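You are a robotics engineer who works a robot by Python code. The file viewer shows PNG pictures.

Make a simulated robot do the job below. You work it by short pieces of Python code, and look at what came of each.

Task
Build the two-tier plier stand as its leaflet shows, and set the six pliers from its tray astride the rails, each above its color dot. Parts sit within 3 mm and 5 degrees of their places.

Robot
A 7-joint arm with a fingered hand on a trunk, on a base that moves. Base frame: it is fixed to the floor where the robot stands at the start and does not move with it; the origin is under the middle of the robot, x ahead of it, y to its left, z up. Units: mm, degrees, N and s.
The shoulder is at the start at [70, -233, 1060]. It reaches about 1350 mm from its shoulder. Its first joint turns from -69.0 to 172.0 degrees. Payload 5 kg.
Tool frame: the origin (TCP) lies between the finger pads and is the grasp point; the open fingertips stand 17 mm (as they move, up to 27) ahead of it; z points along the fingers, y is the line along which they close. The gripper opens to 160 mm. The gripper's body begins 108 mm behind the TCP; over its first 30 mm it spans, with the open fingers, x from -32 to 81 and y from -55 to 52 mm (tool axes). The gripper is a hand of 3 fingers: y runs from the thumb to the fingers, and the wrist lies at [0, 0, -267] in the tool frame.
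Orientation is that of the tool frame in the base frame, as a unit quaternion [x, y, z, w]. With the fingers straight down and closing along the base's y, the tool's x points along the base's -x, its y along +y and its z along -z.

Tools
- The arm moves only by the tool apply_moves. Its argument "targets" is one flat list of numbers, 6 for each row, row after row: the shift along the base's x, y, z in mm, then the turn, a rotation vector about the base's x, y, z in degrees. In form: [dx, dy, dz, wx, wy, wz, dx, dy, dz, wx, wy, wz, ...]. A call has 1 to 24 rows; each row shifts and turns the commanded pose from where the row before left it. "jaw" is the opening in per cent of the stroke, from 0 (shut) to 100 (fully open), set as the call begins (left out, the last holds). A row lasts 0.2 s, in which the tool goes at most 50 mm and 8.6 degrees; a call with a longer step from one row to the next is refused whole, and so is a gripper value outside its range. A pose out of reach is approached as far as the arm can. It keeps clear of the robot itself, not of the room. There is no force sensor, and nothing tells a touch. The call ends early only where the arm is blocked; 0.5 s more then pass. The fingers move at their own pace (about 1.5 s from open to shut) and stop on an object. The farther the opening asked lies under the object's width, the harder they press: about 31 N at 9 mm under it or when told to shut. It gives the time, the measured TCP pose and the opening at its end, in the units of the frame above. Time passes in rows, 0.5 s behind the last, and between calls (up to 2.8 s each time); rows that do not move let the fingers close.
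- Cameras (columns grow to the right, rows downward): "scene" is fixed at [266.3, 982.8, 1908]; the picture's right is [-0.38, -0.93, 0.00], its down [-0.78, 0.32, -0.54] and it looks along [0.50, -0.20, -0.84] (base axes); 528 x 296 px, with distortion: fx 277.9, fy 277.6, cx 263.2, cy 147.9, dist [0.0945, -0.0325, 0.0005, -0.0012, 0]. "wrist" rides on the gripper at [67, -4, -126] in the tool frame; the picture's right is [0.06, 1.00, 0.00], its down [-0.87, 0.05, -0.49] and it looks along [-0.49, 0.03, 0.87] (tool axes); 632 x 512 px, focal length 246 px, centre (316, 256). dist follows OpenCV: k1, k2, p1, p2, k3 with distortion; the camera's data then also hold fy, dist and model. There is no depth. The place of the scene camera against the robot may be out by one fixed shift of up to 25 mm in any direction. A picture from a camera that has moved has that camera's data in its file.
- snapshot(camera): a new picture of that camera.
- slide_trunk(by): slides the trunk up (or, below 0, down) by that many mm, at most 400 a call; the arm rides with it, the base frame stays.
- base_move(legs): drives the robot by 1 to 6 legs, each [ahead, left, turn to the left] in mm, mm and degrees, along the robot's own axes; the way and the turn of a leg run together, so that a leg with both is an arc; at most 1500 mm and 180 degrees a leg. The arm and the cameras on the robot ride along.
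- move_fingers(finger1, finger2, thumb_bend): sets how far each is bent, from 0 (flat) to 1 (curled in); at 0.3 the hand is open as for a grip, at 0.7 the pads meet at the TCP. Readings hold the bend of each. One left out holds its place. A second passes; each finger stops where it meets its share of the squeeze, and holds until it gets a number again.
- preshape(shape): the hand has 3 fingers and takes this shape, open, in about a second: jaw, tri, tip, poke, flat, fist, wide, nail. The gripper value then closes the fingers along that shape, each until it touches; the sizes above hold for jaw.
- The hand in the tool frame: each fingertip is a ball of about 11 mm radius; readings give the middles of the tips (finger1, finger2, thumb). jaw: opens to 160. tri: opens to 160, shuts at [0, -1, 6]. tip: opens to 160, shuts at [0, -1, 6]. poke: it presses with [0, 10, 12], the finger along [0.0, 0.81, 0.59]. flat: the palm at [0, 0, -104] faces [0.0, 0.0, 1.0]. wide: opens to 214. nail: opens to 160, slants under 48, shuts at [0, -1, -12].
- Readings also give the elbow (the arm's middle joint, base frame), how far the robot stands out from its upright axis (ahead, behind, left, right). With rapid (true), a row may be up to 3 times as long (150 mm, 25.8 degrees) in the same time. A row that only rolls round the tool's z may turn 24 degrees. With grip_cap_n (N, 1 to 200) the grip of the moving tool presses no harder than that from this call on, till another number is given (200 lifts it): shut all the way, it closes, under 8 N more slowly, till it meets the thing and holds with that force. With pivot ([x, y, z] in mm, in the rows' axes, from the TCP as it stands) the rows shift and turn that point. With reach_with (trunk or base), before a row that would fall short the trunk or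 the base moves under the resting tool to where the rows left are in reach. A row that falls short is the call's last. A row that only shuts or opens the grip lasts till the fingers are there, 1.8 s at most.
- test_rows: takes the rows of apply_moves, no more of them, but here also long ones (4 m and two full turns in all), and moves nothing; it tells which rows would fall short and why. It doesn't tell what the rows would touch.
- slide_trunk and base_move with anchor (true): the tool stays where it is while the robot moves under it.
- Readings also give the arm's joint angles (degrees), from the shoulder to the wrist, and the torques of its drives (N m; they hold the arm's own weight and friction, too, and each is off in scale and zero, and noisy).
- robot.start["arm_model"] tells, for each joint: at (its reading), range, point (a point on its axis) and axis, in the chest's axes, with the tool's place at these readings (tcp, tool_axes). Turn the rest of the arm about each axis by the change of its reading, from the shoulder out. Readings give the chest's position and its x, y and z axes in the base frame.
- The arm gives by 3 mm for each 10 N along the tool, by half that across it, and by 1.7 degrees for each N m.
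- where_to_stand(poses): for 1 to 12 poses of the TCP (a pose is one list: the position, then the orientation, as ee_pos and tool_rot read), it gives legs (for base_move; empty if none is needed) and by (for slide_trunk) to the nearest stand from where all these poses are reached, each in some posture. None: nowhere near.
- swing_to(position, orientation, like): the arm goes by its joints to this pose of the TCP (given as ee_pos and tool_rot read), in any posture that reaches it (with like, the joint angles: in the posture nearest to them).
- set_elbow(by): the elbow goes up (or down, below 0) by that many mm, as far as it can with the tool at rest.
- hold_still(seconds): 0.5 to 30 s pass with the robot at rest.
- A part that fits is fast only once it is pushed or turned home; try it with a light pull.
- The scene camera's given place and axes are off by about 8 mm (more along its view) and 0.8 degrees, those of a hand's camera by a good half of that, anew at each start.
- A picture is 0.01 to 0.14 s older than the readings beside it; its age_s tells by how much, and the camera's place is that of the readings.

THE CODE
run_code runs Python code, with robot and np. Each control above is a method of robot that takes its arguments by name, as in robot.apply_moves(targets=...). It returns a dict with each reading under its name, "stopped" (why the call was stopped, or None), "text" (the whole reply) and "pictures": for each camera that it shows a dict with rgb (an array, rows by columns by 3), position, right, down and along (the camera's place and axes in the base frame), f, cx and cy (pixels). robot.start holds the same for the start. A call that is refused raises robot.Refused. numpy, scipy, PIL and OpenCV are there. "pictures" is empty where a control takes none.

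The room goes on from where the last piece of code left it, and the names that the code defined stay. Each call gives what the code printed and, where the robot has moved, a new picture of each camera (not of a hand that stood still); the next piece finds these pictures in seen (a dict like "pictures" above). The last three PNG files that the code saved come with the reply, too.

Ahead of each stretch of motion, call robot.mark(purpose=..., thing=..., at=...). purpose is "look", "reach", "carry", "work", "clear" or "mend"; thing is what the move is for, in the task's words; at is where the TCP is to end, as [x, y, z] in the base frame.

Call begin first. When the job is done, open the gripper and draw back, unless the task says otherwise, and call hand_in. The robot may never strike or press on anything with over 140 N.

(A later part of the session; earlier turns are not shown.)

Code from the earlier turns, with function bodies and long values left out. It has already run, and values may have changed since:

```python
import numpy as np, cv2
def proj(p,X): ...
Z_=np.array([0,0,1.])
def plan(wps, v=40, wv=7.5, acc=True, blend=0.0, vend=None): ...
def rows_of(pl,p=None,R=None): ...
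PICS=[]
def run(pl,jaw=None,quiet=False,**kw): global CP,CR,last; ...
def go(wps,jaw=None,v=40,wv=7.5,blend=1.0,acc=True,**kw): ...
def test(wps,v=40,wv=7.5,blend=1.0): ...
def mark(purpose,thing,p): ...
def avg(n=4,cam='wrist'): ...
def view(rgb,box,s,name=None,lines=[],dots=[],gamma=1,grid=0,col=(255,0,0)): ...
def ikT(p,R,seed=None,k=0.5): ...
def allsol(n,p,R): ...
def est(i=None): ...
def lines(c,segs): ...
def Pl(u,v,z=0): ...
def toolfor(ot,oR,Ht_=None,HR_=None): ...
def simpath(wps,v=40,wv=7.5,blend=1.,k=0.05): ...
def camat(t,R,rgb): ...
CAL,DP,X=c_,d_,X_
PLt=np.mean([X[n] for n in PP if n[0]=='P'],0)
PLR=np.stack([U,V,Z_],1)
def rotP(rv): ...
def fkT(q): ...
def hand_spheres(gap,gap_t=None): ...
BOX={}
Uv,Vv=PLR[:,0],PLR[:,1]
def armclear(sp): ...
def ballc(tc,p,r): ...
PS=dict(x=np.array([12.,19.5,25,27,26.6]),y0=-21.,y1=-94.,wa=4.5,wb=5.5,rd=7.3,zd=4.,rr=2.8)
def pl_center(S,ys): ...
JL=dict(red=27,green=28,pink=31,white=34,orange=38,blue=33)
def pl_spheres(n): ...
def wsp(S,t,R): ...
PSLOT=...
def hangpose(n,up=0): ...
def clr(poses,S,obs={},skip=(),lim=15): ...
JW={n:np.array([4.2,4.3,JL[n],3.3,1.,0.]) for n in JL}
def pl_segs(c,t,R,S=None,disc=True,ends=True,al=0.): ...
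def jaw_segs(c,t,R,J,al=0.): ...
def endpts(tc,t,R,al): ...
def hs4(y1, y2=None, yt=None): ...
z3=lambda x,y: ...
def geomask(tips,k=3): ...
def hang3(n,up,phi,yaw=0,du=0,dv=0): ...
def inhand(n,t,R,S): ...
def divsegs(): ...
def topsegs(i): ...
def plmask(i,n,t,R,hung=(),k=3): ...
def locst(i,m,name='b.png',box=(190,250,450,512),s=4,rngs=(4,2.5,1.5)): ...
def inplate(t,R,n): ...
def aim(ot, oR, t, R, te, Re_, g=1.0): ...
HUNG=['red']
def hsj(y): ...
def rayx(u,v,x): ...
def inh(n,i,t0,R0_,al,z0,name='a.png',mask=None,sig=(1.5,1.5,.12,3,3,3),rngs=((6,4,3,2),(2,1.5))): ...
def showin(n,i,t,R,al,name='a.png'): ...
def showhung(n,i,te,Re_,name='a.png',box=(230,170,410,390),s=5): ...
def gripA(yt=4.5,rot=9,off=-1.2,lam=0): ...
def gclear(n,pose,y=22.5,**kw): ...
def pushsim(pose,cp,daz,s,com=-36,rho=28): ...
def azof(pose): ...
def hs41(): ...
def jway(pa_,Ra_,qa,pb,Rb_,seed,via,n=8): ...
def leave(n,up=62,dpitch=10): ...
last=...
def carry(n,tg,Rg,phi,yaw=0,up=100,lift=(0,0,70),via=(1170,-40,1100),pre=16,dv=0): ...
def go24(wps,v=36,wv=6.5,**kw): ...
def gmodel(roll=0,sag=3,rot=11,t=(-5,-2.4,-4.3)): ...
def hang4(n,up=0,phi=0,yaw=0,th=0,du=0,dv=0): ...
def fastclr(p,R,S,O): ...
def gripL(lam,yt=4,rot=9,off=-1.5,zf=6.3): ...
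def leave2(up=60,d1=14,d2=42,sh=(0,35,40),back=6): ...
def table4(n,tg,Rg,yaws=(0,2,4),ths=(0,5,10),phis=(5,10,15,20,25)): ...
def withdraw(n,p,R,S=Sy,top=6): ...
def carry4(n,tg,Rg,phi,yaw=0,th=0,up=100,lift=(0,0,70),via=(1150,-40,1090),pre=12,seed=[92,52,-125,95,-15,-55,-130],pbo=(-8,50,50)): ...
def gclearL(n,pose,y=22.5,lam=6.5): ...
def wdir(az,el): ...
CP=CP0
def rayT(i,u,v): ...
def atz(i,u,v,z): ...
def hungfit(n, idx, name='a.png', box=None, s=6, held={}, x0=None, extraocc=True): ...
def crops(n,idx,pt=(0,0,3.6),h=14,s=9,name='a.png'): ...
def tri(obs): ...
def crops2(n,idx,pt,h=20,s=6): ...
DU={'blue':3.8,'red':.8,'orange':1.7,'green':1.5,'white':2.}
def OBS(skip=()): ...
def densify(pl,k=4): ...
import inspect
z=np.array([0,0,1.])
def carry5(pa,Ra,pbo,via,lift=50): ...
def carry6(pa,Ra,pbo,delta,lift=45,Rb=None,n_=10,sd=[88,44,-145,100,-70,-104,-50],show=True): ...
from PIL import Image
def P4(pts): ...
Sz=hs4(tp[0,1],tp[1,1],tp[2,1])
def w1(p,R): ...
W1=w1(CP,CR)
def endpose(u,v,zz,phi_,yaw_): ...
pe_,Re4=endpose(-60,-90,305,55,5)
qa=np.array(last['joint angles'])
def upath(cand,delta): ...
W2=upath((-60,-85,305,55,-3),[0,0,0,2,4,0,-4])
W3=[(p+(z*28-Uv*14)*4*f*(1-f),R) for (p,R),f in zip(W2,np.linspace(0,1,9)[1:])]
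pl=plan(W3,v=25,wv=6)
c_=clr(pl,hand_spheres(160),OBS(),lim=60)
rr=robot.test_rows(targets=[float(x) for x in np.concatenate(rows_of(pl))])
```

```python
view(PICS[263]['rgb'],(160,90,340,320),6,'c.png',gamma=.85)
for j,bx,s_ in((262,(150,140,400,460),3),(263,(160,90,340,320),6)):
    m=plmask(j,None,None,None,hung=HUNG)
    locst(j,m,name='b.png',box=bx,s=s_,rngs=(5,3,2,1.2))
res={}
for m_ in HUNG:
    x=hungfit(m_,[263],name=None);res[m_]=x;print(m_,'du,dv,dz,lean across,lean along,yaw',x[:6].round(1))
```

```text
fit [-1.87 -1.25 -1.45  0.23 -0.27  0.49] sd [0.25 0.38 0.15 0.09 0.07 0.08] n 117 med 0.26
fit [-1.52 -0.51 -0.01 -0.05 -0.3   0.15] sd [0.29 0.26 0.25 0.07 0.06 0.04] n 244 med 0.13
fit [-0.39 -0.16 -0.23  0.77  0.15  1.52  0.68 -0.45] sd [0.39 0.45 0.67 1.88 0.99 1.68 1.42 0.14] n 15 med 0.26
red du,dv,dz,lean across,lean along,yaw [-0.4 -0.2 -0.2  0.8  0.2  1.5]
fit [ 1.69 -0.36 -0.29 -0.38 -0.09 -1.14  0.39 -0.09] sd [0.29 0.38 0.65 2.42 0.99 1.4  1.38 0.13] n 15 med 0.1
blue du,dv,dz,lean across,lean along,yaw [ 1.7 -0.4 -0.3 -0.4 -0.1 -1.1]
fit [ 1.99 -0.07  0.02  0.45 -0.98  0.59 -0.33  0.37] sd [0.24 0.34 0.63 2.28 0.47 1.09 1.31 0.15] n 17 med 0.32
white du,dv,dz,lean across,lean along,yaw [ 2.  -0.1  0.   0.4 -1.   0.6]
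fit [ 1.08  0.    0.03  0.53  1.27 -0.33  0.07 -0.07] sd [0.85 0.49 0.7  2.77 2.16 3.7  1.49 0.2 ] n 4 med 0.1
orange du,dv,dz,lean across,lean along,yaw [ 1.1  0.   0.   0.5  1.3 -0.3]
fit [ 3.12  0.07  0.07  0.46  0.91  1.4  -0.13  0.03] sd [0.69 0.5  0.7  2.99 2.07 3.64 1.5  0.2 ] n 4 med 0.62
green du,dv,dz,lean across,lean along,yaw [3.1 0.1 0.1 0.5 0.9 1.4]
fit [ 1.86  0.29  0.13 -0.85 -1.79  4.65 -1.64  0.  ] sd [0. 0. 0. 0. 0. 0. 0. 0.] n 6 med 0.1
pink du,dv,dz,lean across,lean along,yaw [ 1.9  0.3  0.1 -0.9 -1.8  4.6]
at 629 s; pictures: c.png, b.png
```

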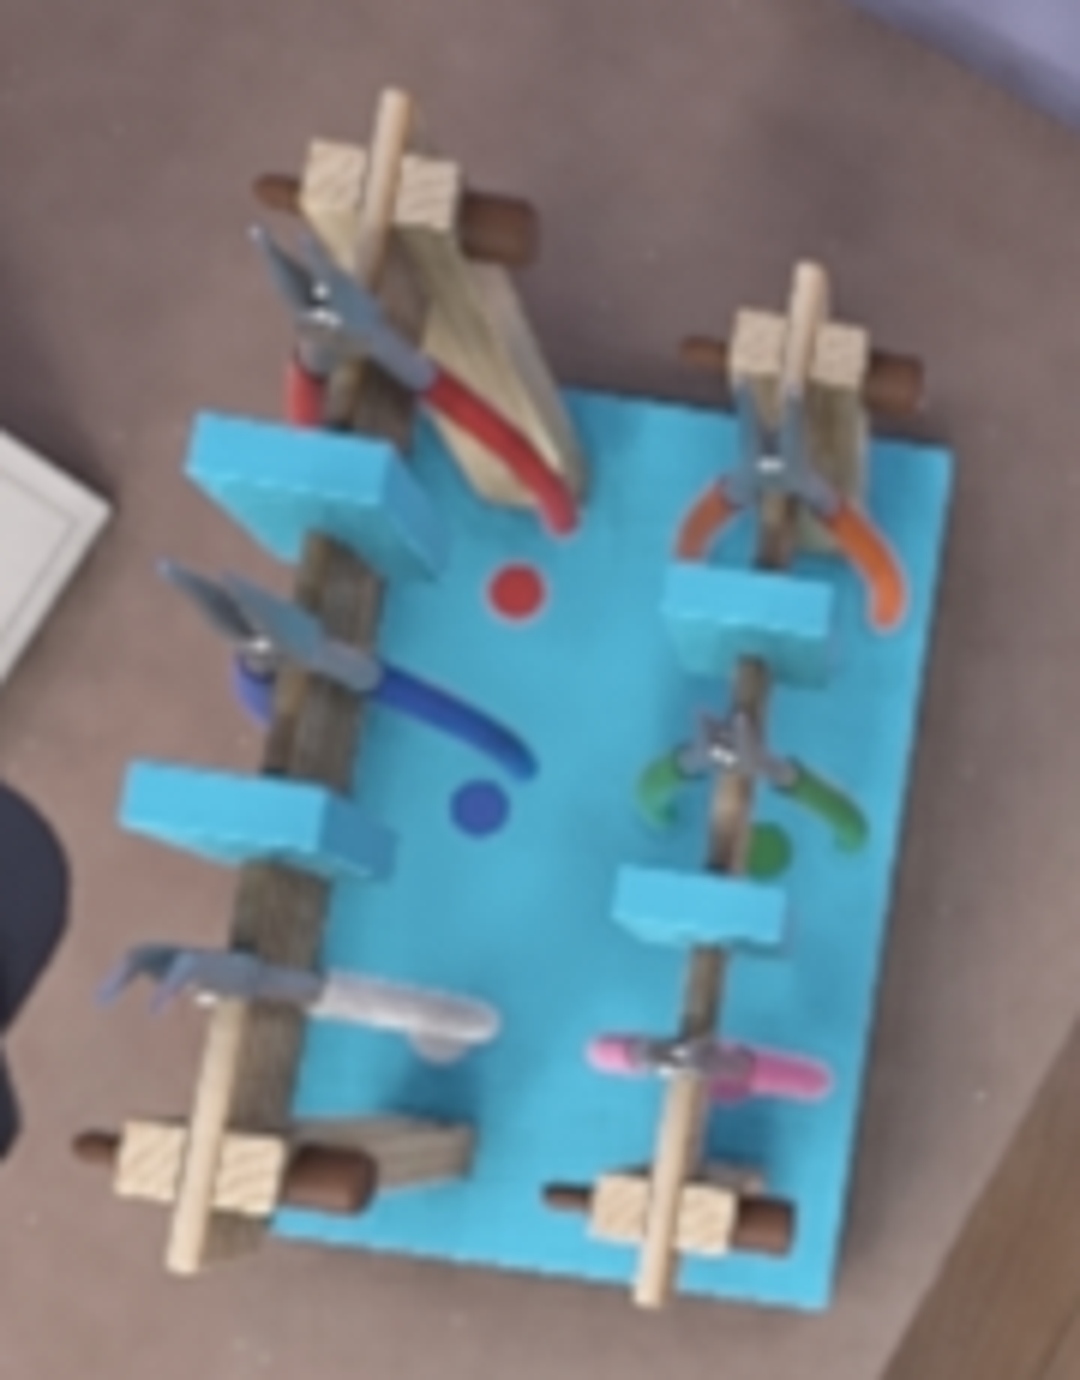

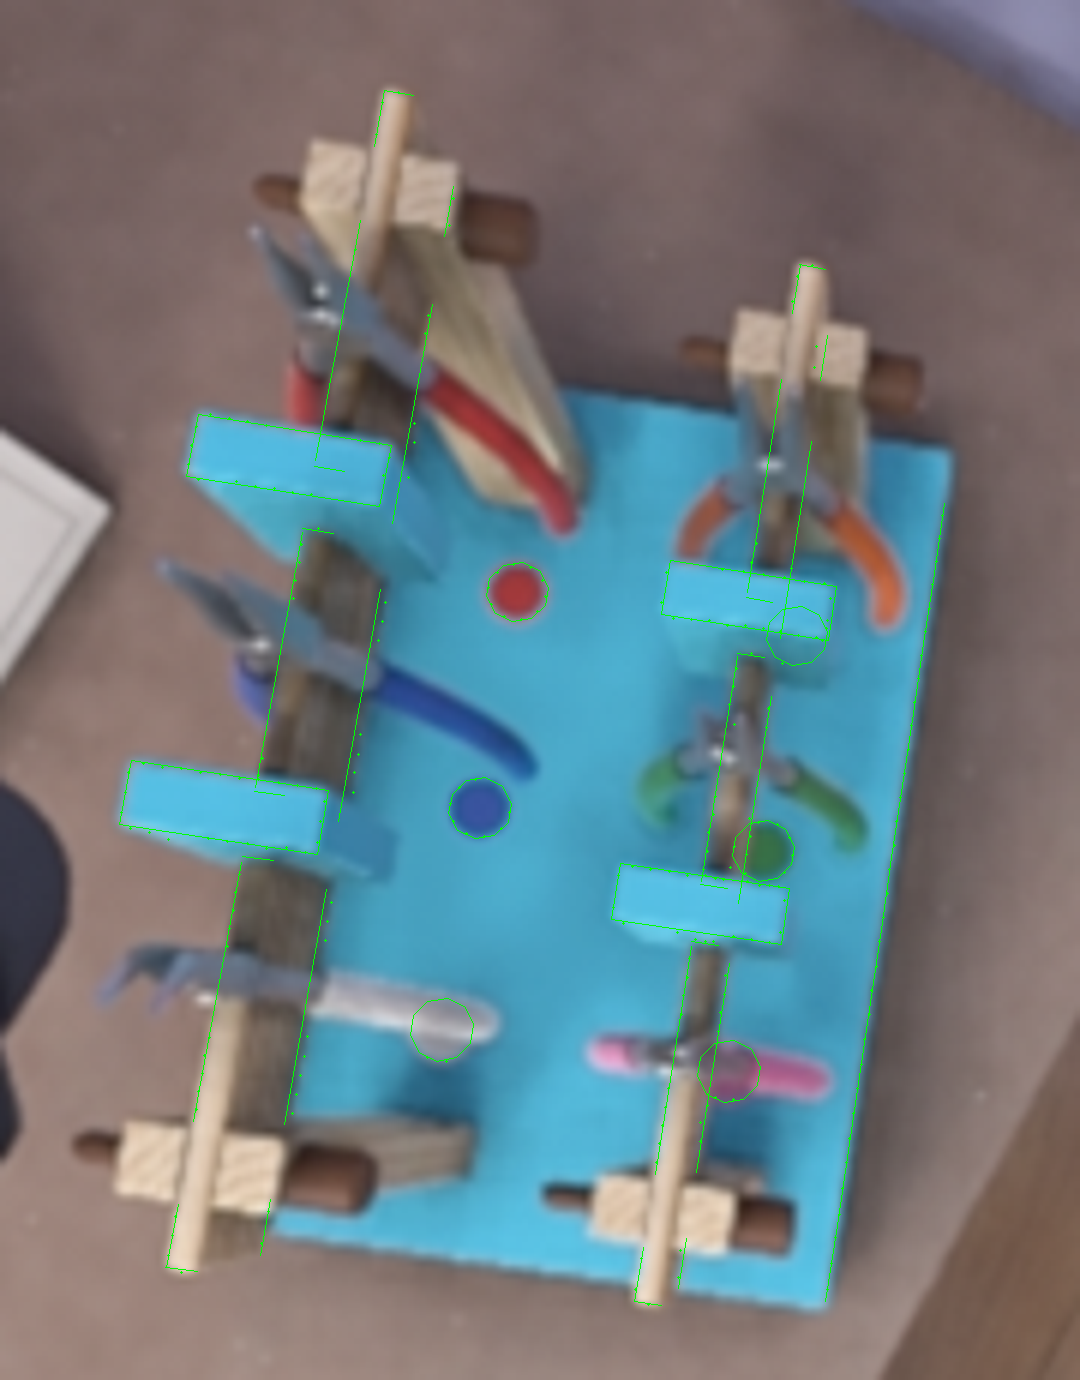

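```python
import textwrap
src=inspect.getsource(hungfit).replace('def hungfit(','def hungfit2(').replace("for b in('DBL','DBR','DFL','DFR','bL','fL','pbL','pfL','bR','fR'):","for b in occ:").replace('extraocc=True','occ=()')
exec(src)
c_=camat(*est(263),PICS[263]['rgb']);print('camera in plate',((c_['position']-PLt)@PLR).round(1),PSLOT)
ims=[]
for m_ in ('green','orange','pink'):
    q_=proj(c_,hangpose(m_)[0][None])[0].round().astype(int)
    x=hungfit2(m_,[263],name='a.png',box=(q_[0]-28,q_[1]-22,q_[0]+36,q_[1]+36),s=10);print(m_,x[:6].round(1))
    ims.append(np.array(Image.open('a.png')))
Image.fromarray(np.hstack(ims)).save('a.png')
print([ (j,((camat(*est(j),PICS[j]['rgb'])['position']-PLt)@PLR).round().tolist()) for j in range(236,264) if j in DP])
```

```text
camera in plate [-70.9 -81.6 435.8] {'white': (-66.1, 42, 144), 'blue': (0, 42, 144), 'red': (66.1, 42, 144), 'pink': (-66.1, -42, 106), 'green': (0, -42, 106), 'orange': (66.1, -42, 106)}
fit [ 3.12  0.07  0.07  0.46  0.91  1.4  -0.13  0.03] sd [0.69 0.5  0.7  2.99 2.07 3.64 1.5  0.2 ] n 4 med 0.62
green [3.1 0.1 0.1 0.5 0.9 1.4]
fit [ 1.08  0.    0.03  0.53  1.27 -0.33  0.07 -0.07] sd [0.85 0.49 0.7  2.77 2.16 3.7  1.49 0.2 ] n 4 med 0.1
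orange [ 1.1  0.   0.   0.5  1.3 -0.3]
fit [ 1.86  0.29  0.13 -0.85 -1.79  4.65 -1.64  0.  ] sd [0. 0. 0. 0. 0. 0. 0. 0.] n 6 med 0.1
pink [ 1.9  0.3  0.1 -0.9 -1.8  4.6]
[(238, [-29.0, -73.0, 322.0]), (239, [-59.0, -65.0, 249.0]), (240, [-68.0, -58.0, 226.0]), (241, [-68.0, -58.0, 227.0]), (242, [-90.0, -58.0, 269.0]), (243, [-90.0, -58.0, 269.0]), (244, [-87.0, 54.0, 295.0]), (245, [-87.0, 56.0, 245.0]), (246, [-88.0, 57.0, 245.0]), (247, [-91.0, 57.0, 249.0]), (248, [-90.0, 57.0, 244.0]), (249, [-87.0, 56.0, 242.0]), (250, [-87.0, 57.0, 242.0]), (251, [-89.0, 57.0, 250.0]), (252, [-91.0, 56.0, 244.0]), (253, [-92.0, 55.0, 244.0]), (258, [-181.0, -90.0, 279.0]), (259, [-184.0, -75.0, 203.0]), (260, [-181.0, -68.0, 181.0]), (261, [-182.0, -70.0, 180.0]), (262, [-224.0, -94.0, 239.0]), (263, [-71.0, -82.0, 436.0])]
at 629 s; pictures: a.png
```

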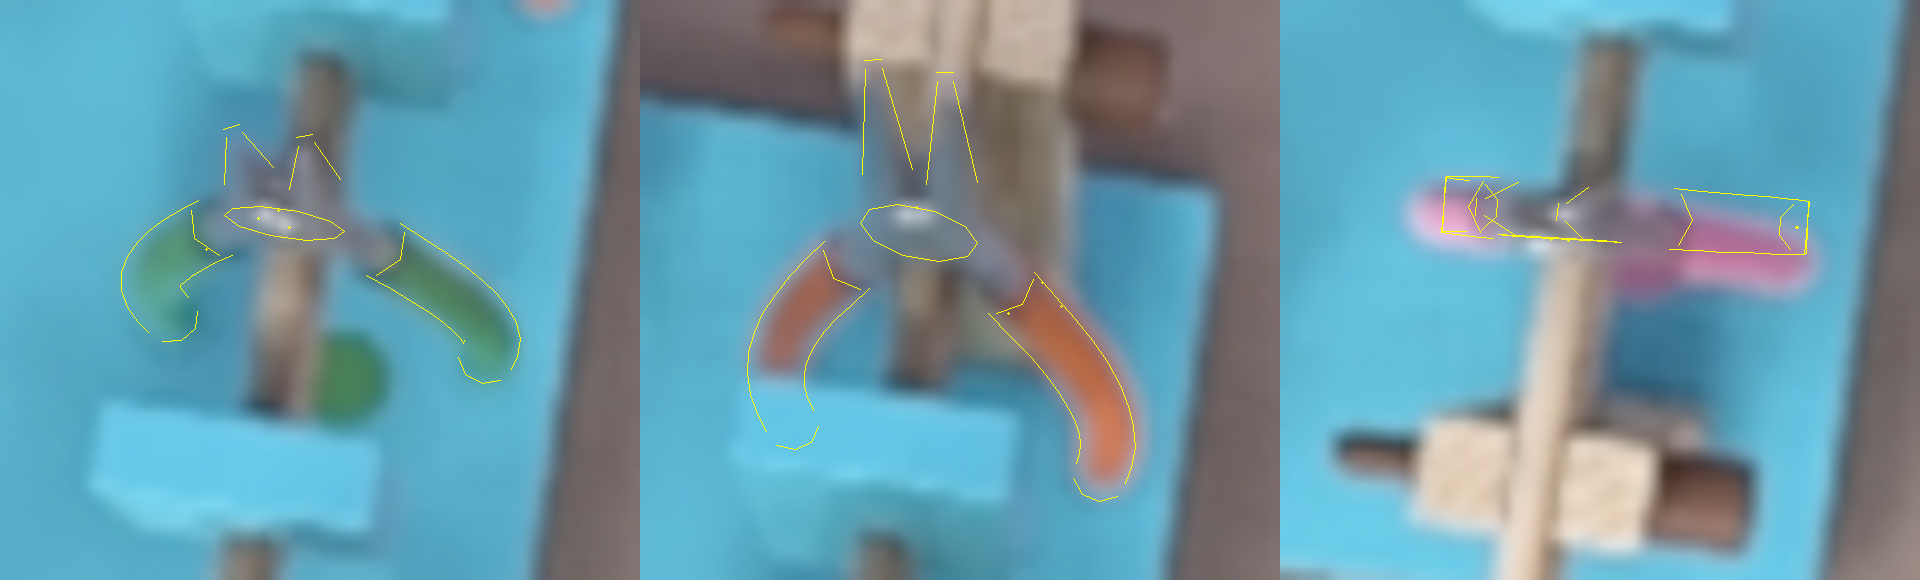

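```python
from scipy.optimize import least_squares
from scipy.ndimage import gaussian_filter
def hpose(n_,x):
    t,R=hangpose(n_,-.7);piv=t-Z_*9;Rp=rotP([0,x[2],0])@rotP([x[3],0,0])@rotP([0,0,x[1]]);return piv+Rp@(t-piv)+Uv*x[0]+Vv*x[4],Rp@R
ysd=np.linspace(-24,-89,70);xsd=pl_center(PS,ysd)[0]
def render(c_,n_,x,bx,S_=5,sig=.8):
    t,R=hpose(n_,x);P_=np.array([(sg_*a,b,0) for sg_ in(1,-1) for a,b in zip(xsd,ysd)])@R.T+t
    uv=proj(c_,P_);dep=(P_-c_['position'])@c_['along'];rad=(4.55+x[5])*c_['f']/dep
    U,V=np.meshgrid(bx[0]+(np.arange((bx[2]-bx[0])*S_)+.5)/S_-.5,bx[1]+(np.arange((bx[3]-bx[1])*S_)+.5)/S_-.5)
    d=np.full(U.shape,1e9)
    for (u_,v_),r_ in zip(uv,rad): d=np.minimum(d,np.hypot(U-u_,V-v_)-r_)
    a=gaussian_filter(np.clip(.5-d*S_,0,1),sig*S_);return a.reshape(bx[3]-bx[1],S_,bx[2]-bx[0],S_).mean((1,3))
def dense(n_,j,ch,free=(0,1,2,5)):
    c_=camat(*est(j),PICS[j]['rgb']);t,R=hpose(n_,np.zeros(6))
    P_=np.array([(sg_*a,b,0) for sg_ in(1,-1) for a,b in zip(xsd,ysd)])@R.T+t;uv=proj(c_,P_)
    bx=(int(uv[:,0].min()-9),int(uv[:,1].min()-9),int(uv[:,0].max()+10),int(uv[:,1].max()+10))
    m=np.ones(c_['rgb'].shape[:2],np.uint8)
    for b in('DBL','DBR','DFL','DFR','bL','fL','bR','fR','rB','rF','pfL','pfR','pbL','pbR'):
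        o,Rb,h=BOX[b];Q=o+np.array([[a,b_,c2] for a in(-1,1) for b_ in(-1,1) for c2 in(-1,1)])*(h+2)@Rb.T
        cv2.fillConvexPoly(m,cv2.convexHull(proj(c_,Q).round().astype(np.int32)),0)
    for k_ in PSLOT: cv2.fillPoly(m,[ballc(c_,Pl(PSLOT[k_][0],PSLOT[k_][1],0),9.5).round().astype(np.int32)],0)
    for s_ in wsp(np.array([(sg_*a,b,0,7.) for sg_ in(1,-1) for a,b in((0,0),(6,-10),(10,-17),(4,12),(4,25))]),*hpose(n_,np.array([1.5,0,0,0,0,0]))): cv2.fillPoly(m,[ballc(c_,s_[:3],s_[3]).round().astype(np.int32)],0)
    M=m[bx[1]:bx[3],bx[0]:bx[2]]>0;near=render(c_,n_,np.array([1.5,0,0,0,0,5.5]),bx)>.5;M&=near
    I=((c_['rgb'][bx[1]:bx[3],bx[0]:bx[2],ch]/255.)**2.2);V,U=np.mgrid[:M.shape[0],:M.shape[1]]
    def full(y):
        x=np.zeros(6);x[list(free)]=y;return x
    def f(y):
        x=full(y);a=render(c_,n_,x,bx)[M];A=np.c_[a,a*U[M],1-a,(1-a)*U[M],(1-a)*V[M]];r=A@np.linalg.lstsq(A,I[M],rcond=None)[0]-I[M]
        return np.r_[r/.03,x[1]/3,x[2]/1.,x[5]/.5]
    s_=least_squares(f,np.where(np.array(free)==0,1.5,0.01),diff_step=None,x_scale=1,method='lm',jac=lambda y:np.array([(f(y+e)-f(y-e))/.2 for e in np.eye(len(y))*.1]).T)
    x=full(s_.x);a=render(c_,n_,x,bx);print(n_,'du',x[0].round(2),'yaw',x[1].round(1),'lean',x[2].round(1),'dr',x[5].round(2),'px',M.sum(),'rms',np.sqrt(np.mean(s_.fun**2)).round(2))
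    return x
for m_,ch in (('green',2),('orange',2),('pink',0),('white',0),('blue',1),('red',2)):
    dense(m_,263,ch);dense(m_,263,ch,free=(0,5))
```

```text
green du 2.92 yaw 0.1 lean 0.1 dr -0.12 px 399 rms 1.87
green du 2.85 yaw 0.0 lean 0.0 dr -0.11 px 399 rms 1.87
orange du 0.46 yaw -1.1 lean -2.0 dr 0.06 px 323 rms 2.18
orange du 2.19 yaw 0.0 lean 0.0 dr -0.12 px 323 rms 2.2
pink du -0.57 yaw 1.1 lean -0.1 dr -0.04 px 288 rms 1.33
pink du -0.52 yaw 0.0 lean 0.0 dr 0.0 px 288 rms 1.51
white du 2.53 yaw -4.6 lean -0.8 dr -0.53 px 334 rms 1.74
white du 1.45 yaw 0.0 lean 0.0 dr -0.52 px 334 rms 1.75
blue du 2.21 yaw -2.1 lean -0.8 dr -0.33 px 486 rms 0.87
blue du 2.02 yaw 0.0 lean 0.0 dr -0.38 px 486 rms 0.89
red du 1.68 yaw -1.6 lean 0.1 dr -0.19 px 107 rms 1.09
red du 0.63 yaw 0.0 lean 0.0 dr -0.31 px 107 rms 1.09
at 629 s; pictures: none, as the robot has not moved
```

```python
ims=[]
for j in (241,243,258,259,262):
    c_=camat(*est(j),PICS[j]['rgb']);q_=proj(c_,hangpose('green')[0][None])[0].round().astype(int)
    bx=(q_[0]-45,q_[1]-40,q_[0]+45,q_[1]+100)
    L=[]
    t,R=hpose('green',np.array([2.9,0,0,0,0,0]))
    ims.append(view(c_['rgb'],tuple(int(v) for v in bx),5,lines=lines(c_,pl_segs(c_,t,R,PS)+jaw_segs(c_,t,R,JW['green'],0)),gamma=.75,col=(255,255,0)))
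Image.fromarray(np.hstack(ims[:2])).save('a.png');Image.fromarray(np.hstack(ims[2:])).save('b.png')
for idx in ([241],[243],[241,243]):
    x=hungfit('green',idx,name=None);print(idx,x.round(1))
```

```text
fit [ 1.82 -1.15 -0.36  2.55 -2.69 -1.93  0.26 -1.12] sd [0.42 0.17 0.67 0.2  0.31 0.72 0.26 0.09] n 30 med 0.28
[241] [ 1.8 -1.2 -0.4  2.5 -2.7 -1.9  0.3 -1.1]
fit [ 1.24 -0.52 -0.08  2.37 -0.44  1.77  2.13 -0.16] sd [0.4  0.17 0.67 0.31 0.45 0.89 0.55 0.15] n 27 med 0.23
[243] [ 1.2 -0.5 -0.1  2.4 -0.4  1.8  2.1 -0.2]
fit [ 1.8  -1.23 -0.27  2.62 -2.5  -1.8   0.25 -1.25] sd [0.39 0.14 0.66 0.17 0.25 0.55 0.24 0.06] n 59 med 0.22
[241, 243] [ 1.8 -1.2 -0.3  2.6 -2.5 -1.8  0.3 -1.3]
at 629 s; pictures: a.png, b.png
```

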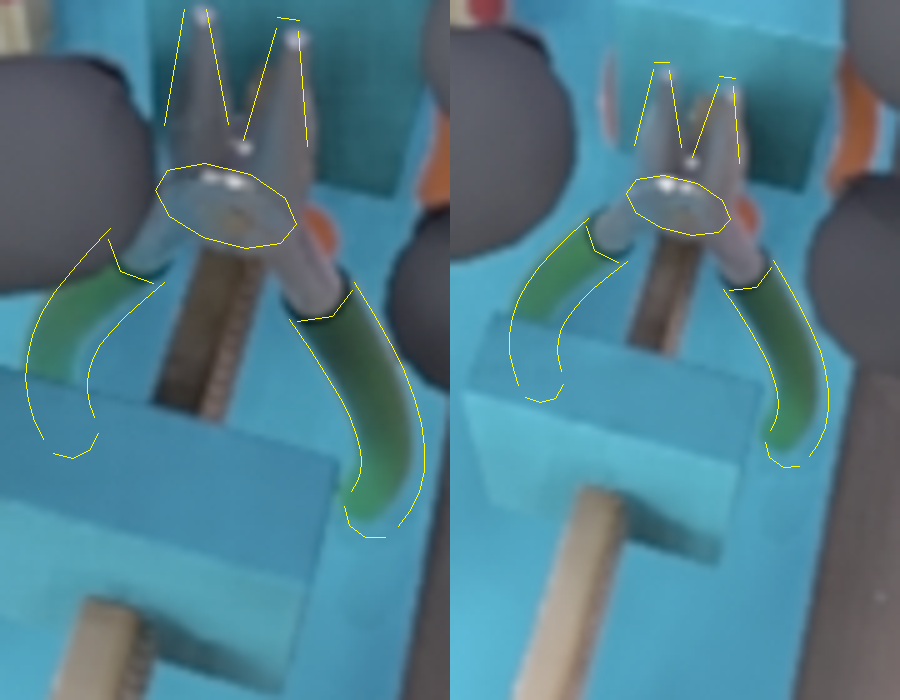

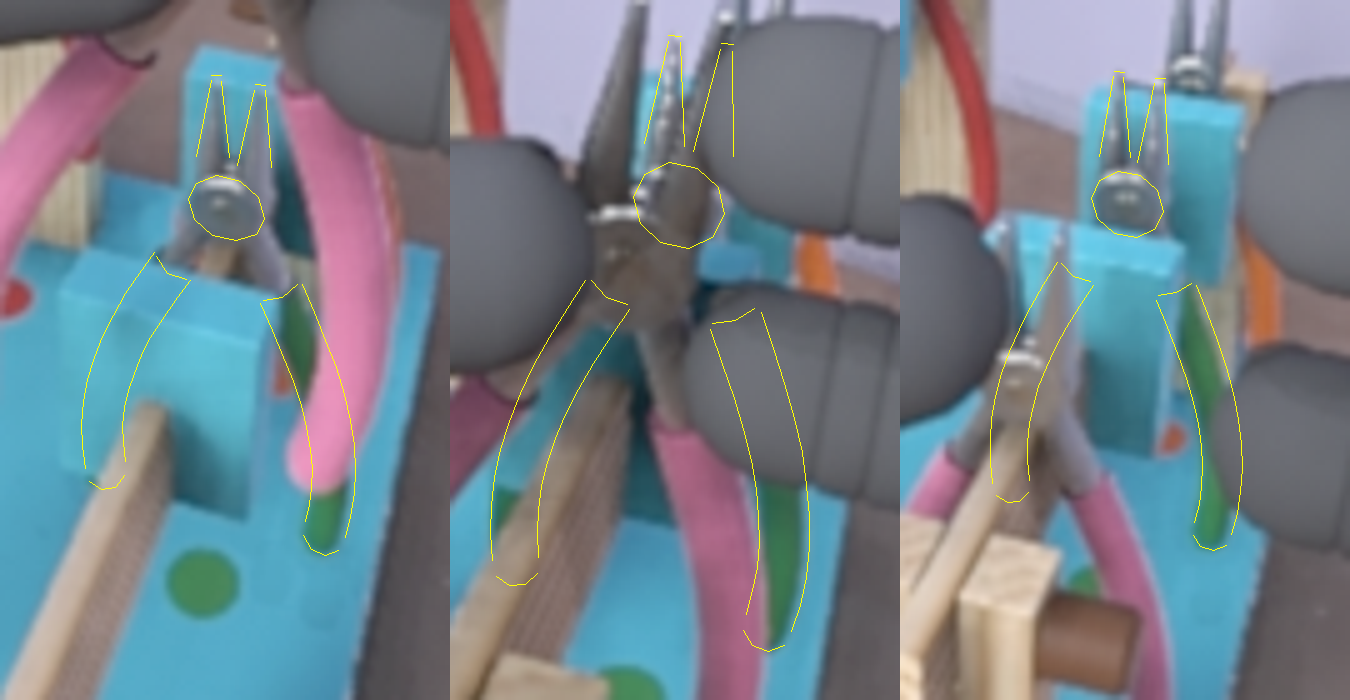

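```python
for j in range(238,254):
    m_='green' if j<244 else 'blue'
    t,R=est(j);ot,oR=hangpose(m_,-.7)
    tp=PICS[j]['tips'];W=(t+tp@R.T-ot)@PLR;zz=PLR.T@R[:,2]
    print(j,'tcp',((t-ot)@PLR).round(1),'pitch',np.degrees(np.arcsin(-zz[2])).round(1),'yaw',np.degrees(np.arctan2(zz[1],zz[0])).round(1),'roll',np.degrees(np.arcsin((PLR.T@R[:,1])[2])).round(1),'tips y',tp[:,1].round(1),'f1',W[0].round(1),'f2',W[1].round(1),'th',W[2].round(1))
ims=[view(PICS[j]['rgb'],(240,190,400,370),3,gamma=.75) for j in range(245,254)]
Image.fromarray(np.vstack([np.hstack(ims[:3]),np.hstack(ims[3:6]),np.hstack(ims[6:])])).save('a.png')
print(JL,JW['green'],JW['blue'])
```

```text
238 tcp [ 46.2 -18.9 100.7] pitch 26.3 yaw 12.7 roll -0.9 tips y [ 14.8  14.6 -17.7] f1 [ 45.3 -34.5 119.3] f2 [ 32.  -36.8  92.3] th [ 30.8  -4.2 106.9]
239 tcp [ 17.1 -10.7  28.3] pitch 25.5 yaw 12.8 roll -0.3 tips y [ 14.8  14.6 -17.7] f1 [ 16.  -26.2  46.9] f2 [  3.2 -28.8  19.8] th [ 1.6  3.9 34.2]
240 tcp [ 8.5 -3.6  5.8] pitch 25.5 yaw 12.7 roll -0.2 tips y [ 13.5  14.  -17.7] f1 [  8.3 -17.6  23.6] f2 [ -4.2 -20.8  -4.2] th [-7.1 11.  11.6]
241 tcp [ 8.5 -3.8  6.1] pitch 25.6 yaw 12.8 roll -0.3 tips y [ 23.   22.5 -24.2] f1 [  9.1 -27.3  23.9] f2 [ -3.  -29.4  -3.3] th [-8.5 17.2 11.8]
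242 tcp [-13.6  -3.9  48.3] pitch 25.5 yaw 12.8 roll -0.3 tips y [ 23.   22.5 -24.2] f1 [-13.1 -27.5  66.2] f2 [-25.1 -29.5  39. ] th [-30.6  17.   54. ]
243 tcp [-13.6  -3.9  48.3] pitch 25.5 yaw 12.8 roll -0.3 tips y [ 23.   22.5 -24.2] f1 [-13.1 -27.5  66.2] f2 [-25.1 -29.5  39. ] th [-30.6  17.   54. ]
244 tcp [ 9.8 -4.7 55. ] pitch 14.4 yaw 0.1 roll 10.1 tips y [ 27.   27.3 -28.5] f1 [  3.3 -28.5  77.2] f2 [ -4.7 -34.3  48.7] th [-4.2 23.4 53.6]
245 tcp [ 9.  -2.3  4.4] pitch 15.2 yaw 0.1 roll 10.4 tips y [ 27.   27.3 -28.5] f1 [  2.8 -26.   26.9] f2 [ -5.5 -32.   -1.5] th [-5.  25.7  3.1]
246 tcp [ 8.3 -1.9  4.8] pitch 15.1 yaw 0.1 roll 10.4 tips y [ 15.3  15.5 -18.8] f1 [  2.7 -14.   25.1] f2 [ -6.4 -19.9  -3.4] th [-5.3 16.7  5.3]
247 tcp [ 4.8 -1.3  8.3] pitch 15.0 yaw 0.2 roll 10.3 tips y [ 14.4  14.4 -19.3] f1 [ -2.4 -12.8  28. ] f2 [-10.1 -18.2   0.3] th [-8.5 17.4  7.2]
248 tcp [ 5.5 -2.   3.1] pitch 15.2 yaw 0.1 roll 10.3 tips y [ 23.4  23.8 -27. ] f1 [ -0.4 -22.2  24.9] f2 [ -8.4 -28.2  -3.6] th [-8.8 24.5  1.6]
249 tcp [10.2 -2.2  2.8] pitch 14.0 yaw -0.1 roll 9.6 tips y [ 23.4  23.8 -27. ] f1 [  3.7 -22.6  24.2] f2 [ -3.8 -28.2  -4.5] th [-3.9 24.4  1.3]
250 tcp [10.5 -1.6  3.4] pitch 13.9 yaw -0.1 roll 9.7 tips y [ 15.1  16.2 -18.1] f1 [  3.3 -13.9  23. ] f2 [ -3.7 -20.   -5. ] th [-3.8 16.4  4.6]
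251 tcp [ 8.8 -1.1 11.6] pitch 13.7 yaw -0.0 roll 9.6 tips y [ 15.1  15.1 -18.5] f1 [  1.5 -13.4  31.1] f2 [ -5.1 -18.5   2.4] th [-4.5 17.1 11.2]
252 tcp [ 6.4 -2.1  4.7] pitch 14.1 yaw -0.1 roll 9.8 tips y [ 15.1  14.3 -18.5] f1 [ -0.7 -14.3  24.4] f2 [ -7.9 -18.8  -4.3] th [-7.  16.1  4.4]
253 tcp [ 5.6 -2.8  4.8] pitch 13.8 yaw -0.1 roll 9.6 tips y [ 23.4  23.8 -25.8] f1 [ -1.6 -23.2  26. ] f2 [-10.  -29.   -3.6] th [-7.4 22.6  3.3]
{'red': 27, 'green': 28, 'pink': 31, 'white': 31, 'orange': 36, 'blue': 36} [ 4.2  4.3 28.   3.3  1.   0. ] [ 4.2  4.3 36.   3.3  1.   0. ]
at 629 s; pictures: a.png
```

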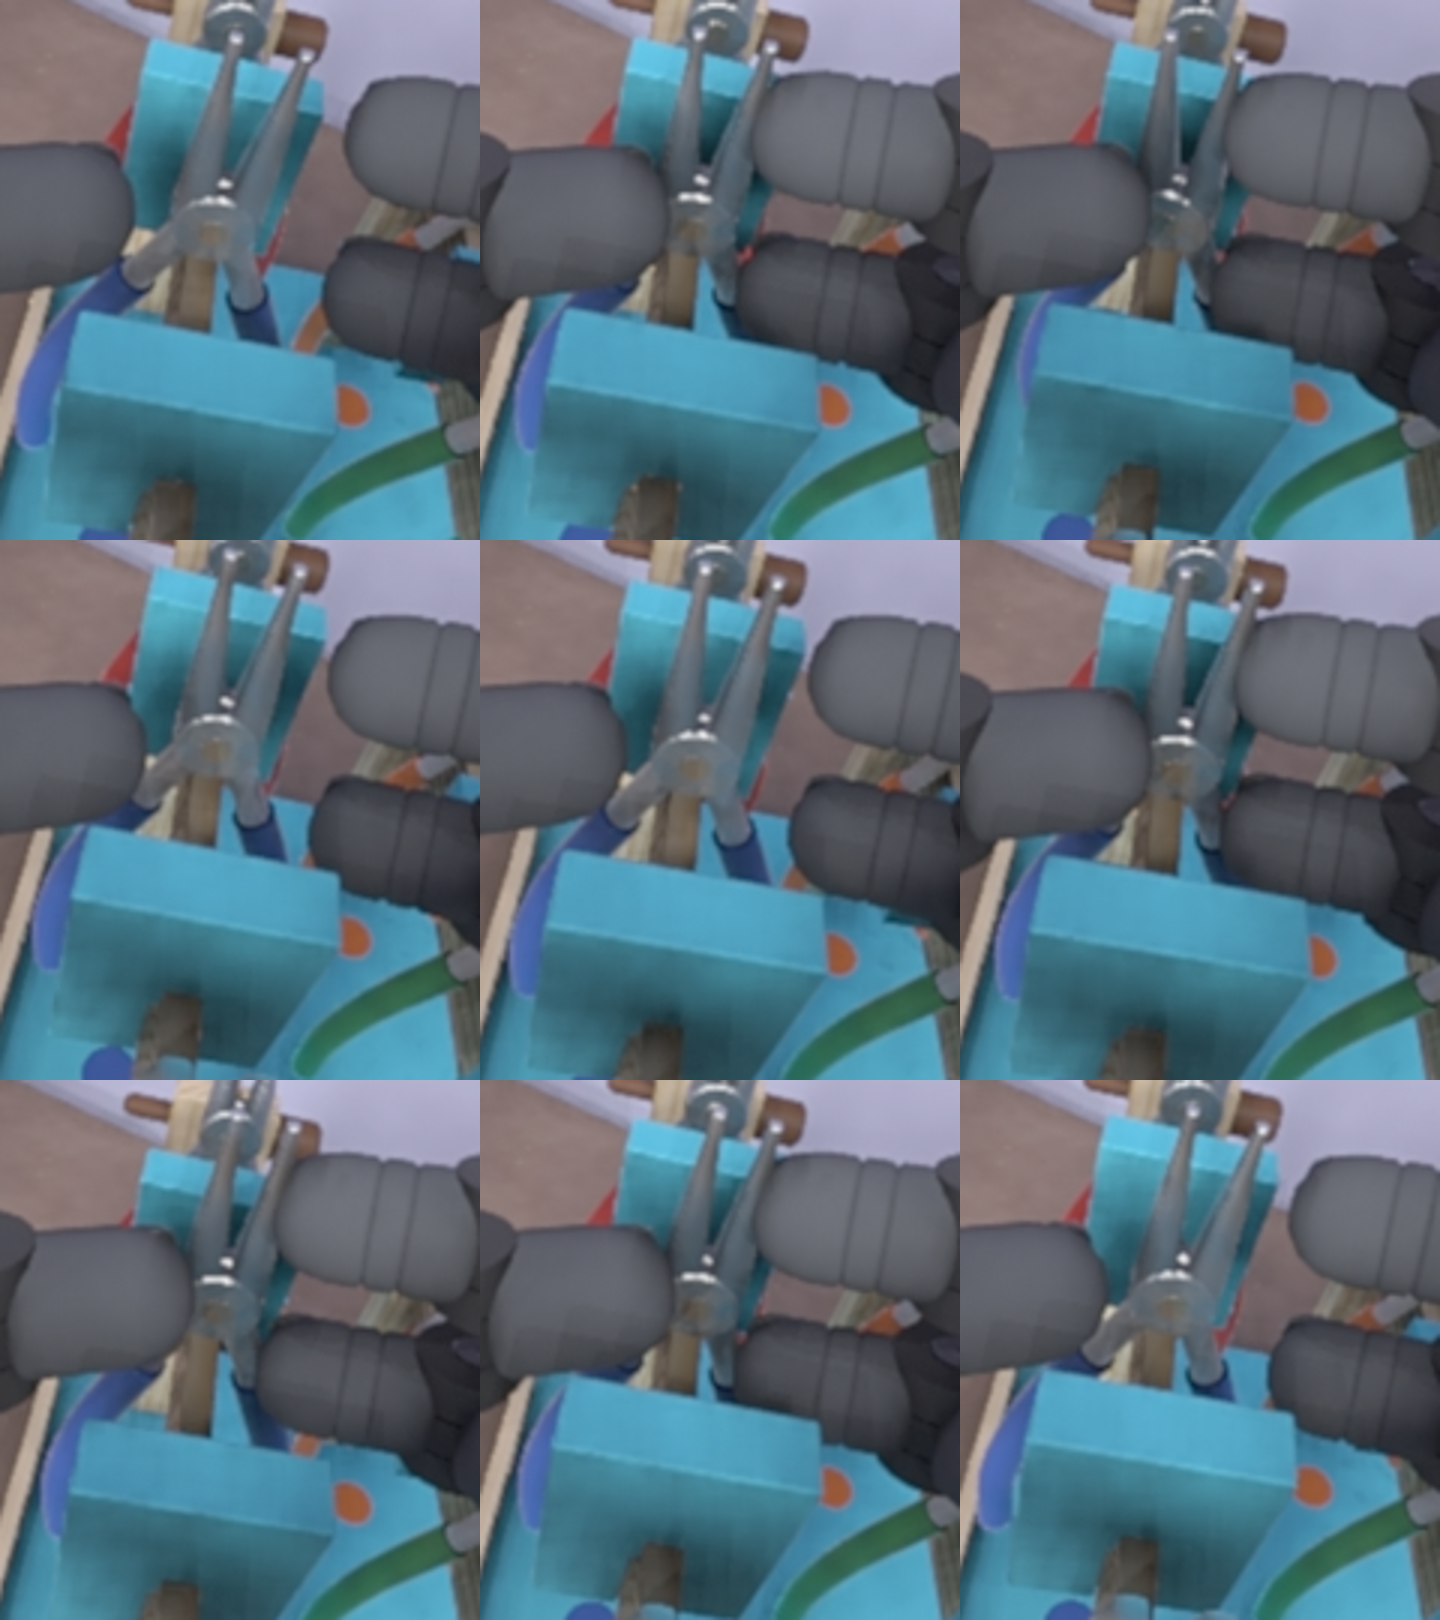

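```python
n='green'
DU.update(green=2.8,pink=-.5,orange=2.,blue=2.,white=1.6)
O={m_:wsp(pl_spheres(m_),*hpose(m_,np.array([DU[m_],0,0,0,0,0]))) for m_ in HUNG if m_!=n}
tb,Rb_=est(250);ob,oRb=hpose('blue',np.array([4.,0,0,0,0,0]))
gtb,gRb=(ob-tb)@Rb_,Rb_.T@oRb;print(gtb,gRb)
tcl,Rcl=est(251)
def gpose(dpit,yaw_,dro=0,du=2.8,up=0):
    ot,oR=hpose(n,np.array([du,0,0,0,0,0]));Rp=rotP([0,0,yaw_])@rotP([0,dpit,0])@rotP([dro,0,0])
    return toolfor(ot+z*up,Rp@oR,gtb,gRb)
S0=hs4(15,15,-18.3)
for yaw_ in (0,4,8,12):
  for dro in (0,5,10):
    print(yaw_,dro,[(dp_,*[f'{a}{b}' for a,b in (fastclr(*gpose(dp_,yaw_,dro),S_,O) for S_ in (S0,hs4(21,21,-22.5)))]) for dp_ in (0,4,8,12,16)])
```

```text
[-4.54 -2.39 -5.51] [[-0.17  0.96 -0.24]
 [ 0.99  0.17 -0.04]
 [ 0.   -0.24 -0.97]]
0 0 [(0, '-7.9white', '-10.1white'), (4, '-7.9DBL', '-10.2DBL'), (8, '-8.5DBL', '-10.5DBL'), (12, '-9.4DBL', '-10.7DBL'), (16, '-10.6DBL', '-10.7DBL')]
0 5 [(0, '-7.2DBL', '-9.5DBL'), (4, '-8.0DBL', '-9.8DBL'), (8, '-9.0DBL', '-10.0DBL'), (12, '-10.3DBL', '-10.1DBL'), (16, '-11.6DBL', '-11.0DBL')]
0 10 [(0, '-6.7DBL', '-8.5DBL'), (4, '-7.9DBL', '-8.8DBL'), (8, '-9.2DBL', '-8.9DBL'), (12, '-10.5DBL', '-10.4DBL'), (16, '-11.5DBL', '-12.4DBL')]
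4 0 [(0, '-6.6white', '-8.7white'), (4, '-4.9white', '-6.8white'), (8, '-4.0DBL', '-5.6DBL'), (12, '-4.4DBL', '-6.1DBL'), (16, '-5.2DBL', '-6.7DBL')]
4 5 [(0, '-3.7white', '-6.0white'), (4, '-3.3DBL', '-4.9DBL'), (8, '-3.7DBL', '-5.6DBL'), (12, '-4.8DBL', '-6.2DBL'), (16, '-6.2DBL', '-6.8DBL')]
4 10 [(0, '-2.0DBL', '-4.0white'), (4, '-2.5DBL', '-4.3DBL'), (8, '-3.7DBL', '-5.0DBL'), (12, '-5.1DBL', '-5.7DBL'), (16, '-6.6DBL', '-6.9DBL')]
8 0 [(0, '-6.4white', '-9.0white'), (4, '-5.2white', '-7.9white'), (8, '-3.7white', '-6.1white'), (12, '-2.2white', '-4.8white'), (16, '-0.4DBL', '-2.9white')]
8 5 [(0, '-4.3white', '-6.8white'), (4, '-2.6white', '-5.2white'), (8, '-1.0white', '-3.4white'), (12, '0.1DBL', '-1.7white'), (16, '-0.7DBL', '-2.3DBL')]
8 10 [(0, '-1.4white', '-3.9white'), (4, '0.5white', '-1.9white'), (8, '1.3DBL', '-0.2DBL'), (12, '0.3DBL', '-1.2DBL'), (16, '-1.3DBL', '-2.2DBL')]
12 0 [(0, '-5.3white', '-7.7white'), (4, '-3.8white', '-6.3white'), (8, '-2.6white', '-4.9white'), (12, '-1.0white', '-3.4white'), (16, '0.4white', '-1.9white')]
12 5 [(0, '-2.6white', '-4.9white'), (4, '-1.1white', '-3.2white'), (8, '0.3white', '-1.9white'), (12, '2.0white', '-0.3white'), (16, '3.5white', '1.2white')]
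12 10 [(0, '0.8white', '-1.4white'), (4, '2.1DFL', '0.1white'), (8, '2.7DFL', '1.6white'), (12, '3.4DFL', '3.3white'), (16, '4.0DBL', '2.5DBL')]
at 629 s; pictures: none, as the robot has not moved
```

```python
print(Uv,Vv,{k_:(((BOX[k_][0]-PLt)@PLR).round(1),BOX[k_][2]) for k_ in('rF','DFL','DFR','rightwall')},BOX['rightwall'])
def fpose(yaw_,pit,yh=-60,du=2.8,back=0,dz=0,out=0):
    xh=pl_center(PS,np.array([float(yh)]))[0][0]
    p=Pl(du,-42-xh-out,106+8.8+yh+dz)
    ca,sa,cp_,sp_=np.cos(np.radians(yaw_)),np.sin(np.radians(yaw_)),np.cos(np.radians(pit)),np.sin(np.radians(pit))
    zt=np.array([ca*cp_,sa*cp_,-sp_]);yt=np.array([sa,-ca,0]);R=PLR@np.c_[np.cross(yt,zt),yt,zt]
    return p-R[:,2]*back,R
qa=np.array(last['joint angles']);print(qa)
for yaw_ in (70,80,90):
  for pit in (15,25,35,45):
    p_,Rr=fpose(yaw_,pit,yh=-58)
    print(yaw_,pit,clr([(p_,Rr)],hand_spheres(26),O,lim=14))
for yaw_,pit in ((90,20),(80,25),(80,35),(70,30)):
    allsol((yaw_,pit),*fpose(yaw_,pit,yh=-58))
```

```text
[ 0.35 -0.94  0.  ] [0.94 0.35 0.  ] {'rF': (array([ -0., -42.,  91.]), array([120.,   3.,  15.])), 'DFL': (array([-33.3, -42. , 101.8]), array([ 6. , 18. , 21.8])), 'DFR': (array([ 33.3, -42. , 101.8]), array([ 6. , 18. , 21.8])), 'rightwall': (array([ 205.2, -425.1,  400.5]), array([ 800. ,   52.5, 1250. ]))} (array([ 800. , -697.5, 1250. ]), array([[1., 0., 0.],
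       [0., 1., 0.],
       [0., 0., 1.]]), array([ 800. ,   52.5, 1250. ]))
[  91.5   68.1  -97.9  107.1  -76.6  -35.  -104.7]
70 15 {'DFR': (1.1, 0, [15, 24, 6]), 'pink': (2.5, 0, [0, -52, -40]), 'DFL': (8.7, 0, [0, -36, -16]), 'rF': (11.2, 0, [15, 24, 6])}
70 25 {'DFR': (1.9, 0, [15, 24, 6]), 'pink': (2.5, 0, [0, -52, -40]), 'DFL': (5.8, 0, [0, -39, -22]), 'rF': (10.0, 0, [15, 24, 6]), 'pfL': (12.6, 0, [0, -65, -59])}
70 35 {'pink': (2.0, 0, [0, -52, -40]), 'DFL': (2.1, 0, [0, -39, -22]), 'DFR': (2.8, 0, [15, 29, 0]), 'pfL': (9.2, 0, [0, -65, -59]), 'rF': (9.5, 0, [15, 24, 6])}
70 45 {'DFL': (-1.7, 0, [0, -39, -22]), 'pink': (1.0, 0, [0, -52, -40]), 'DFR': (3.1, 0, [15, 29, 0]), 'pfL': (7.2, 0, [0, -65, -59]), 'rF': (9.4, 0, [0, -36, -16])}
80 15 {'DFR': (-0.6, 0, [15, 24, 6]), 'rF': (7.0, 0, [15, 24, 6]), 'DFL': (11.2, 0, [0, -32, -9]), 'pink': (11.6, 0, [0, -46, -31])}
80 25 {'DFR': (-0.1, 0, [15, 29, 0]), 'rF': (5.9, 0, [15, 24, 6]), 'DFL': (9.7, 0, [0, -32, -9]), 'pink': (11.5, 0, [0, -46, -31])}
80 35 {'DFR': (0.2, 0, [15, 29, 0]), 'rF': (5.7, 0, [15, 24, 6]), 'DFL': (7.2, 0, [0, -36, -16]), 'pink': (10.8, 0, [0, -46, -31]), 'orange': (13.5, 0, [15, 43, -18])}
80 45 {'DFR': (-1.0, 0, [15, 34, -6]), 'DFL': (4.5, 0, [0, -36, -16]), 'rF': (6.4, 0, [15, 24, 6]), 'pink': (9.8, 0, [0, -46, -31]), 'orange': (11.0, 0, [15, 43, -18])}
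90 15 {'DFR': (-2.1, 0, [15, 29, 0]), 'rF': (3.0, 0, [15, 24, 6]), 'orange': (11.5, 0, [15, 43, -18]), 'DFL': (13.0, 0, [0, -29, -2])}
90 25 {'DFR': (-2.3, 0, [15, 34, -6]), 'rF': (2.2, 0, [15, 24, 6]), 'orange': (9.8, 0, [15, 43, -18]), 'DFL': (12.6, 0, [0, -29, -2])}
90 35 {'DFR': (-3.5, 0, [15, 34, -6]), 'rF': (2.5, 0, [15, 24, 6]), 'orange': (8.3, 0, [15, 43, -18]), 'DFL': (11.2, 0, [0, -32, -9])}
90 45 {'DFR': (-5.3, 0, [15, 39, -12]), 'rF': (3.1, 0, [15, 29, 0]), 'orange': (6.6, 0, [15, 43, -18]), 'DFL': (9.4, 0, [0, -36, -16])}
(90, 20) [  52.    8.   92.   58.   17. -110.  -43.] marg 5 elbow [ 872.   10. 1182.] J5 [ 854. -392. 1044.]
(90, 20) [ 24.  51. -19.  50. -57.  35. 104.] marg 27 elbow [ 511. -166. 1200.] J5 [ 773. -477. 1073.]
(90, 20) [  63.   58. -128.   52.   50.   38. -171.] marg 1 elbow [ 578. -238. 1351.] J5 [ 741. -442. 1014.]
(90, 20) [  51.    9.   85.   55.   37. -111.  -60.] marg 4 elbow [ 856.    1. 1175.] J5 [ 867. -408. 1057.]
(90, 20) [ 27.  58. -39.  56. -34.  44. 123.] marg 49 elbow [ 485. -193. 1244.] J5 [ 774. -453. 1072.]
(90, 20) [ 35.  62. -64.  59.  -8.  48. 143.] marg 28 elbow [ 484. -216. 1291.] J5 [ 767. -434. 1058.]
(80, 25) [  53.    2.   93.   69.   17. -104.  -40.] marg 11 elbow [ 906.   56. 1184.] J5 [ 858. -350. 1063.]
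(80, 25) [ 13.  44.   3.  63. -57.  13. 109.] marg 27 elbow [ 476. -115. 1139.] J5 [ 751. -434. 1076.]
(80, 25) [  76.   60. -145.   65.   45.   21. -172.] marg 0 elbow [ 582. -254. 1416.] J5 [ 740. -409. 1052.]
(80, 25) [  51.    4.   86.   66.   41. -105.  -59.] marg 10 elbow [ 890.   45. 1174.] J5 [ 871. -370. 1079.]
(80, 25) [ 18.  60. -32.  68. -26.  28. 133.] marg 38 elbow [ 434. -185. 1243.] J5 [ 759. -408. 1083.]
(80, 25) [ 34.  67. -66.  70.  -1.  31. 152.] marg 19 elbow [ 452. -224. 1317.] J5 [ 755. -396. 1074.]
(80, 35) [  49.    0.   81.   72.   23. -101.  -37.] marg 13 elbow [ 896.   79. 1157.] J5 [ 882. -342. 1095.]
(80, 35) [ 15.  46.   0.  66. -60.   3. 114.] marg 24 elbow [ 480. -129. 1155.] J5 [ 775. -434. 1117.]
(80, 35) [  48.    2.   76.   69.   43. -102.  -53.] marg 12 elbow [ 883.   66. 1153.] J5 [ 896. -357. 1108.]
(80, 35) [ 23.  63. -37.  71. -32.  19. 136.] marg 36 elbow [ 444. -203. 1273.] J5 [ 786. -411. 1128.]
(80, 35) [ 42.  69. -72.  73. -12.  24. 151.] marg 20 elbow [ 461. -236. 1348.] J5 [ 784. -401. 1124.]
(70, 30) [ 54.  -3.  93.  77.  17. -96. -35.] marg 18 elbow [ 935.   99. 1190.] J5 [ 867. -307. 1081.]
(70, 30) [  9.  37.  16.  72. -57.  -6. 112.] marg 27 elbow [ 477.  -60. 1087.] J5 [ 747. -390. 1078.]
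(70, 30) [ 53.  -1.  87.  74.  46. -97. -59.] marg 18 elbow [ 921.   81. 1184.] J5 [ 882. -335. 1103.]
(70, 30) [ 13.  61. -28.  77. -22.  13. 142.] marg 30 elbow [ 408. -181. 1245.] J5 [ 759. -369. 1097.]
(70, 30) [ 35.  70. -69.  78.  -0.  15. 159.] marg 13 elbow [ 437. -229. 1339.] J5 [ 758. -363. 1093.]
at 629 s; pictures: none, as the robot has not moved
```

```python
def fpose2(yaw_,pit,flip,**kw):
    p,R=fpose(yaw_,pit,**kw);return (p,R@np.diag([-1,-1,1.])) if flip else (p,R)
for flip in (0,1):
 for yaw_ in (75,82,90):
  for pit in (10,18,26):
    p_,Rr=fpose2(yaw_,pit,flip,yh=-69,back=3)
    print(flip,yaw_,pit,{k_:v_[0] for k_,v_ in clr([(p_,Rr)],hand_spheres(26),O,lim=16).items()})
for yaw_,pit in ((90,18),(80,18)):
    allsol((yaw_,pit),*fpose2(yaw_,pit,1,yh=-69))
print(fkT(qa)[2].round())
```

```text
0 75 10 {'pink': 8.6, 'DFR': 11.2}
0 75 18 {'pink': 8.4, 'DFR': 11.3}
0 75 26 {'pink': 8.0, 'DFR': 11.8}
0 82 10 {'DFR': 10.0, 'pink': 15.4, 'rF': 15.9}
0 82 18 {'DFR': 10.4, 'rF': 15.0, 'pink': 15.0}
0 82 26 {'DFR': 10.0, 'pink': 14.3, 'rF': 14.5, 'orange': 15.4}
0 90 10 {'DFR': 9.2, 'rF': 13.3, 'orange': 13.3}
0 90 18 {'DFR': 8.9, 'orange': 11.8, 'rF': 12.5}
0 90 26 {'DFR': 8.0, 'orange': 10.4, 'rF': 12.2}
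1 75 10 {'pink': 7.0, 'DFL': 7.2, 'rF': 9.1}
1 75 18 {'DFL': 5.2, 'pink': 6.5, 'rF': 8.8}
1 75 26 {'DFL': 2.8, 'pink': 5.8, 'rF': 8.6}
1 82 10 {'DFL': 8.3, 'rF': 10.9, 'pink': 11.1}
1 82 18 {'DFL': 7.2, 'rF': 10.4, 'pink': 10.5}
1 82 26 {'DFL': 5.4, 'pink': 9.8, 'rF': 10.3}
1 90 10 {'DFL': 9.7, 'rF': 13.3}
1 90 18 {'DFL': 9.0, 'rF': 12.5, 'pink': 15.0}
1 90 26 {'DFL': 8.0, 'rF': 12.2, 'pink': 13.8}
(90, 18) [ 25.  50. -22.  47. -55.  39. -77.] marg 29 elbow [ 519. -166. 1199.] J5 [ 771. -477. 1055.]
(90, 18) [  51.   10.   90.   54.   31. -110.  123.] marg 5 elbow [ 854.   -5. 1178.] J5 [ 857. -408. 1038.]
(90, 18) [ 41.  62. -79.  56.  11.  50. -23.] marg 54 elbow [ 503. -220. 1297.] J5 [ 755. -427. 1023.]
(90, 18) [ 29.  58. -48.  55. -23.  49. -50.] marg 53 elbow [ 488. -197. 1251.] J5 [ 769. -444. 1048.]
(90, 18) [  51.   60. -105.   53.   36.   46.   -3.] marg 42 elbow [ 541. -229. 1318.] J5 [ 744. -430. 1001.]
(80, 18) [ 14.  43.   3.  58. -55.  21. -75.] marg 28 elbow [ 483. -108. 1131.] J5 [ 739. -434. 1036.]
(80, 18) [  54.    6.   96.   63.   32. -106.  124.] marg 9 elbow [ 890.   27. 1187.] J5 [ 850. -371. 1041.]
(80, 18) [ 45.  65. -93.  64.  26.  34. -11.] marg 54 elbow [ 492. -230. 1323.] J5 [ 733. -392. 1011.]
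(80, 18) [ 36.  65. -77.  65.  16.  36. -19.] marg 62 elbow [ 470. -221. 1304.] J5 [ 737. -390. 1018.]
(80, 18) [ 20.  61. -44.  65.  -9.  37. -38.] marg 63 elbow [ 441. -189. 1248.] J5 [ 745. -397. 1034.]
[[ 562.  376. 1521.]
 [ 525.  296. 1521.]
 [ 516.  128. 1521.]
 [ 532. -267. 1519.]
 [ 950. -201. 1472.]
 [ 961. -195. 1379.]
 [ 974. -223. 1333.]]
at 629 s; pictures: none, as the robot has not moved
```

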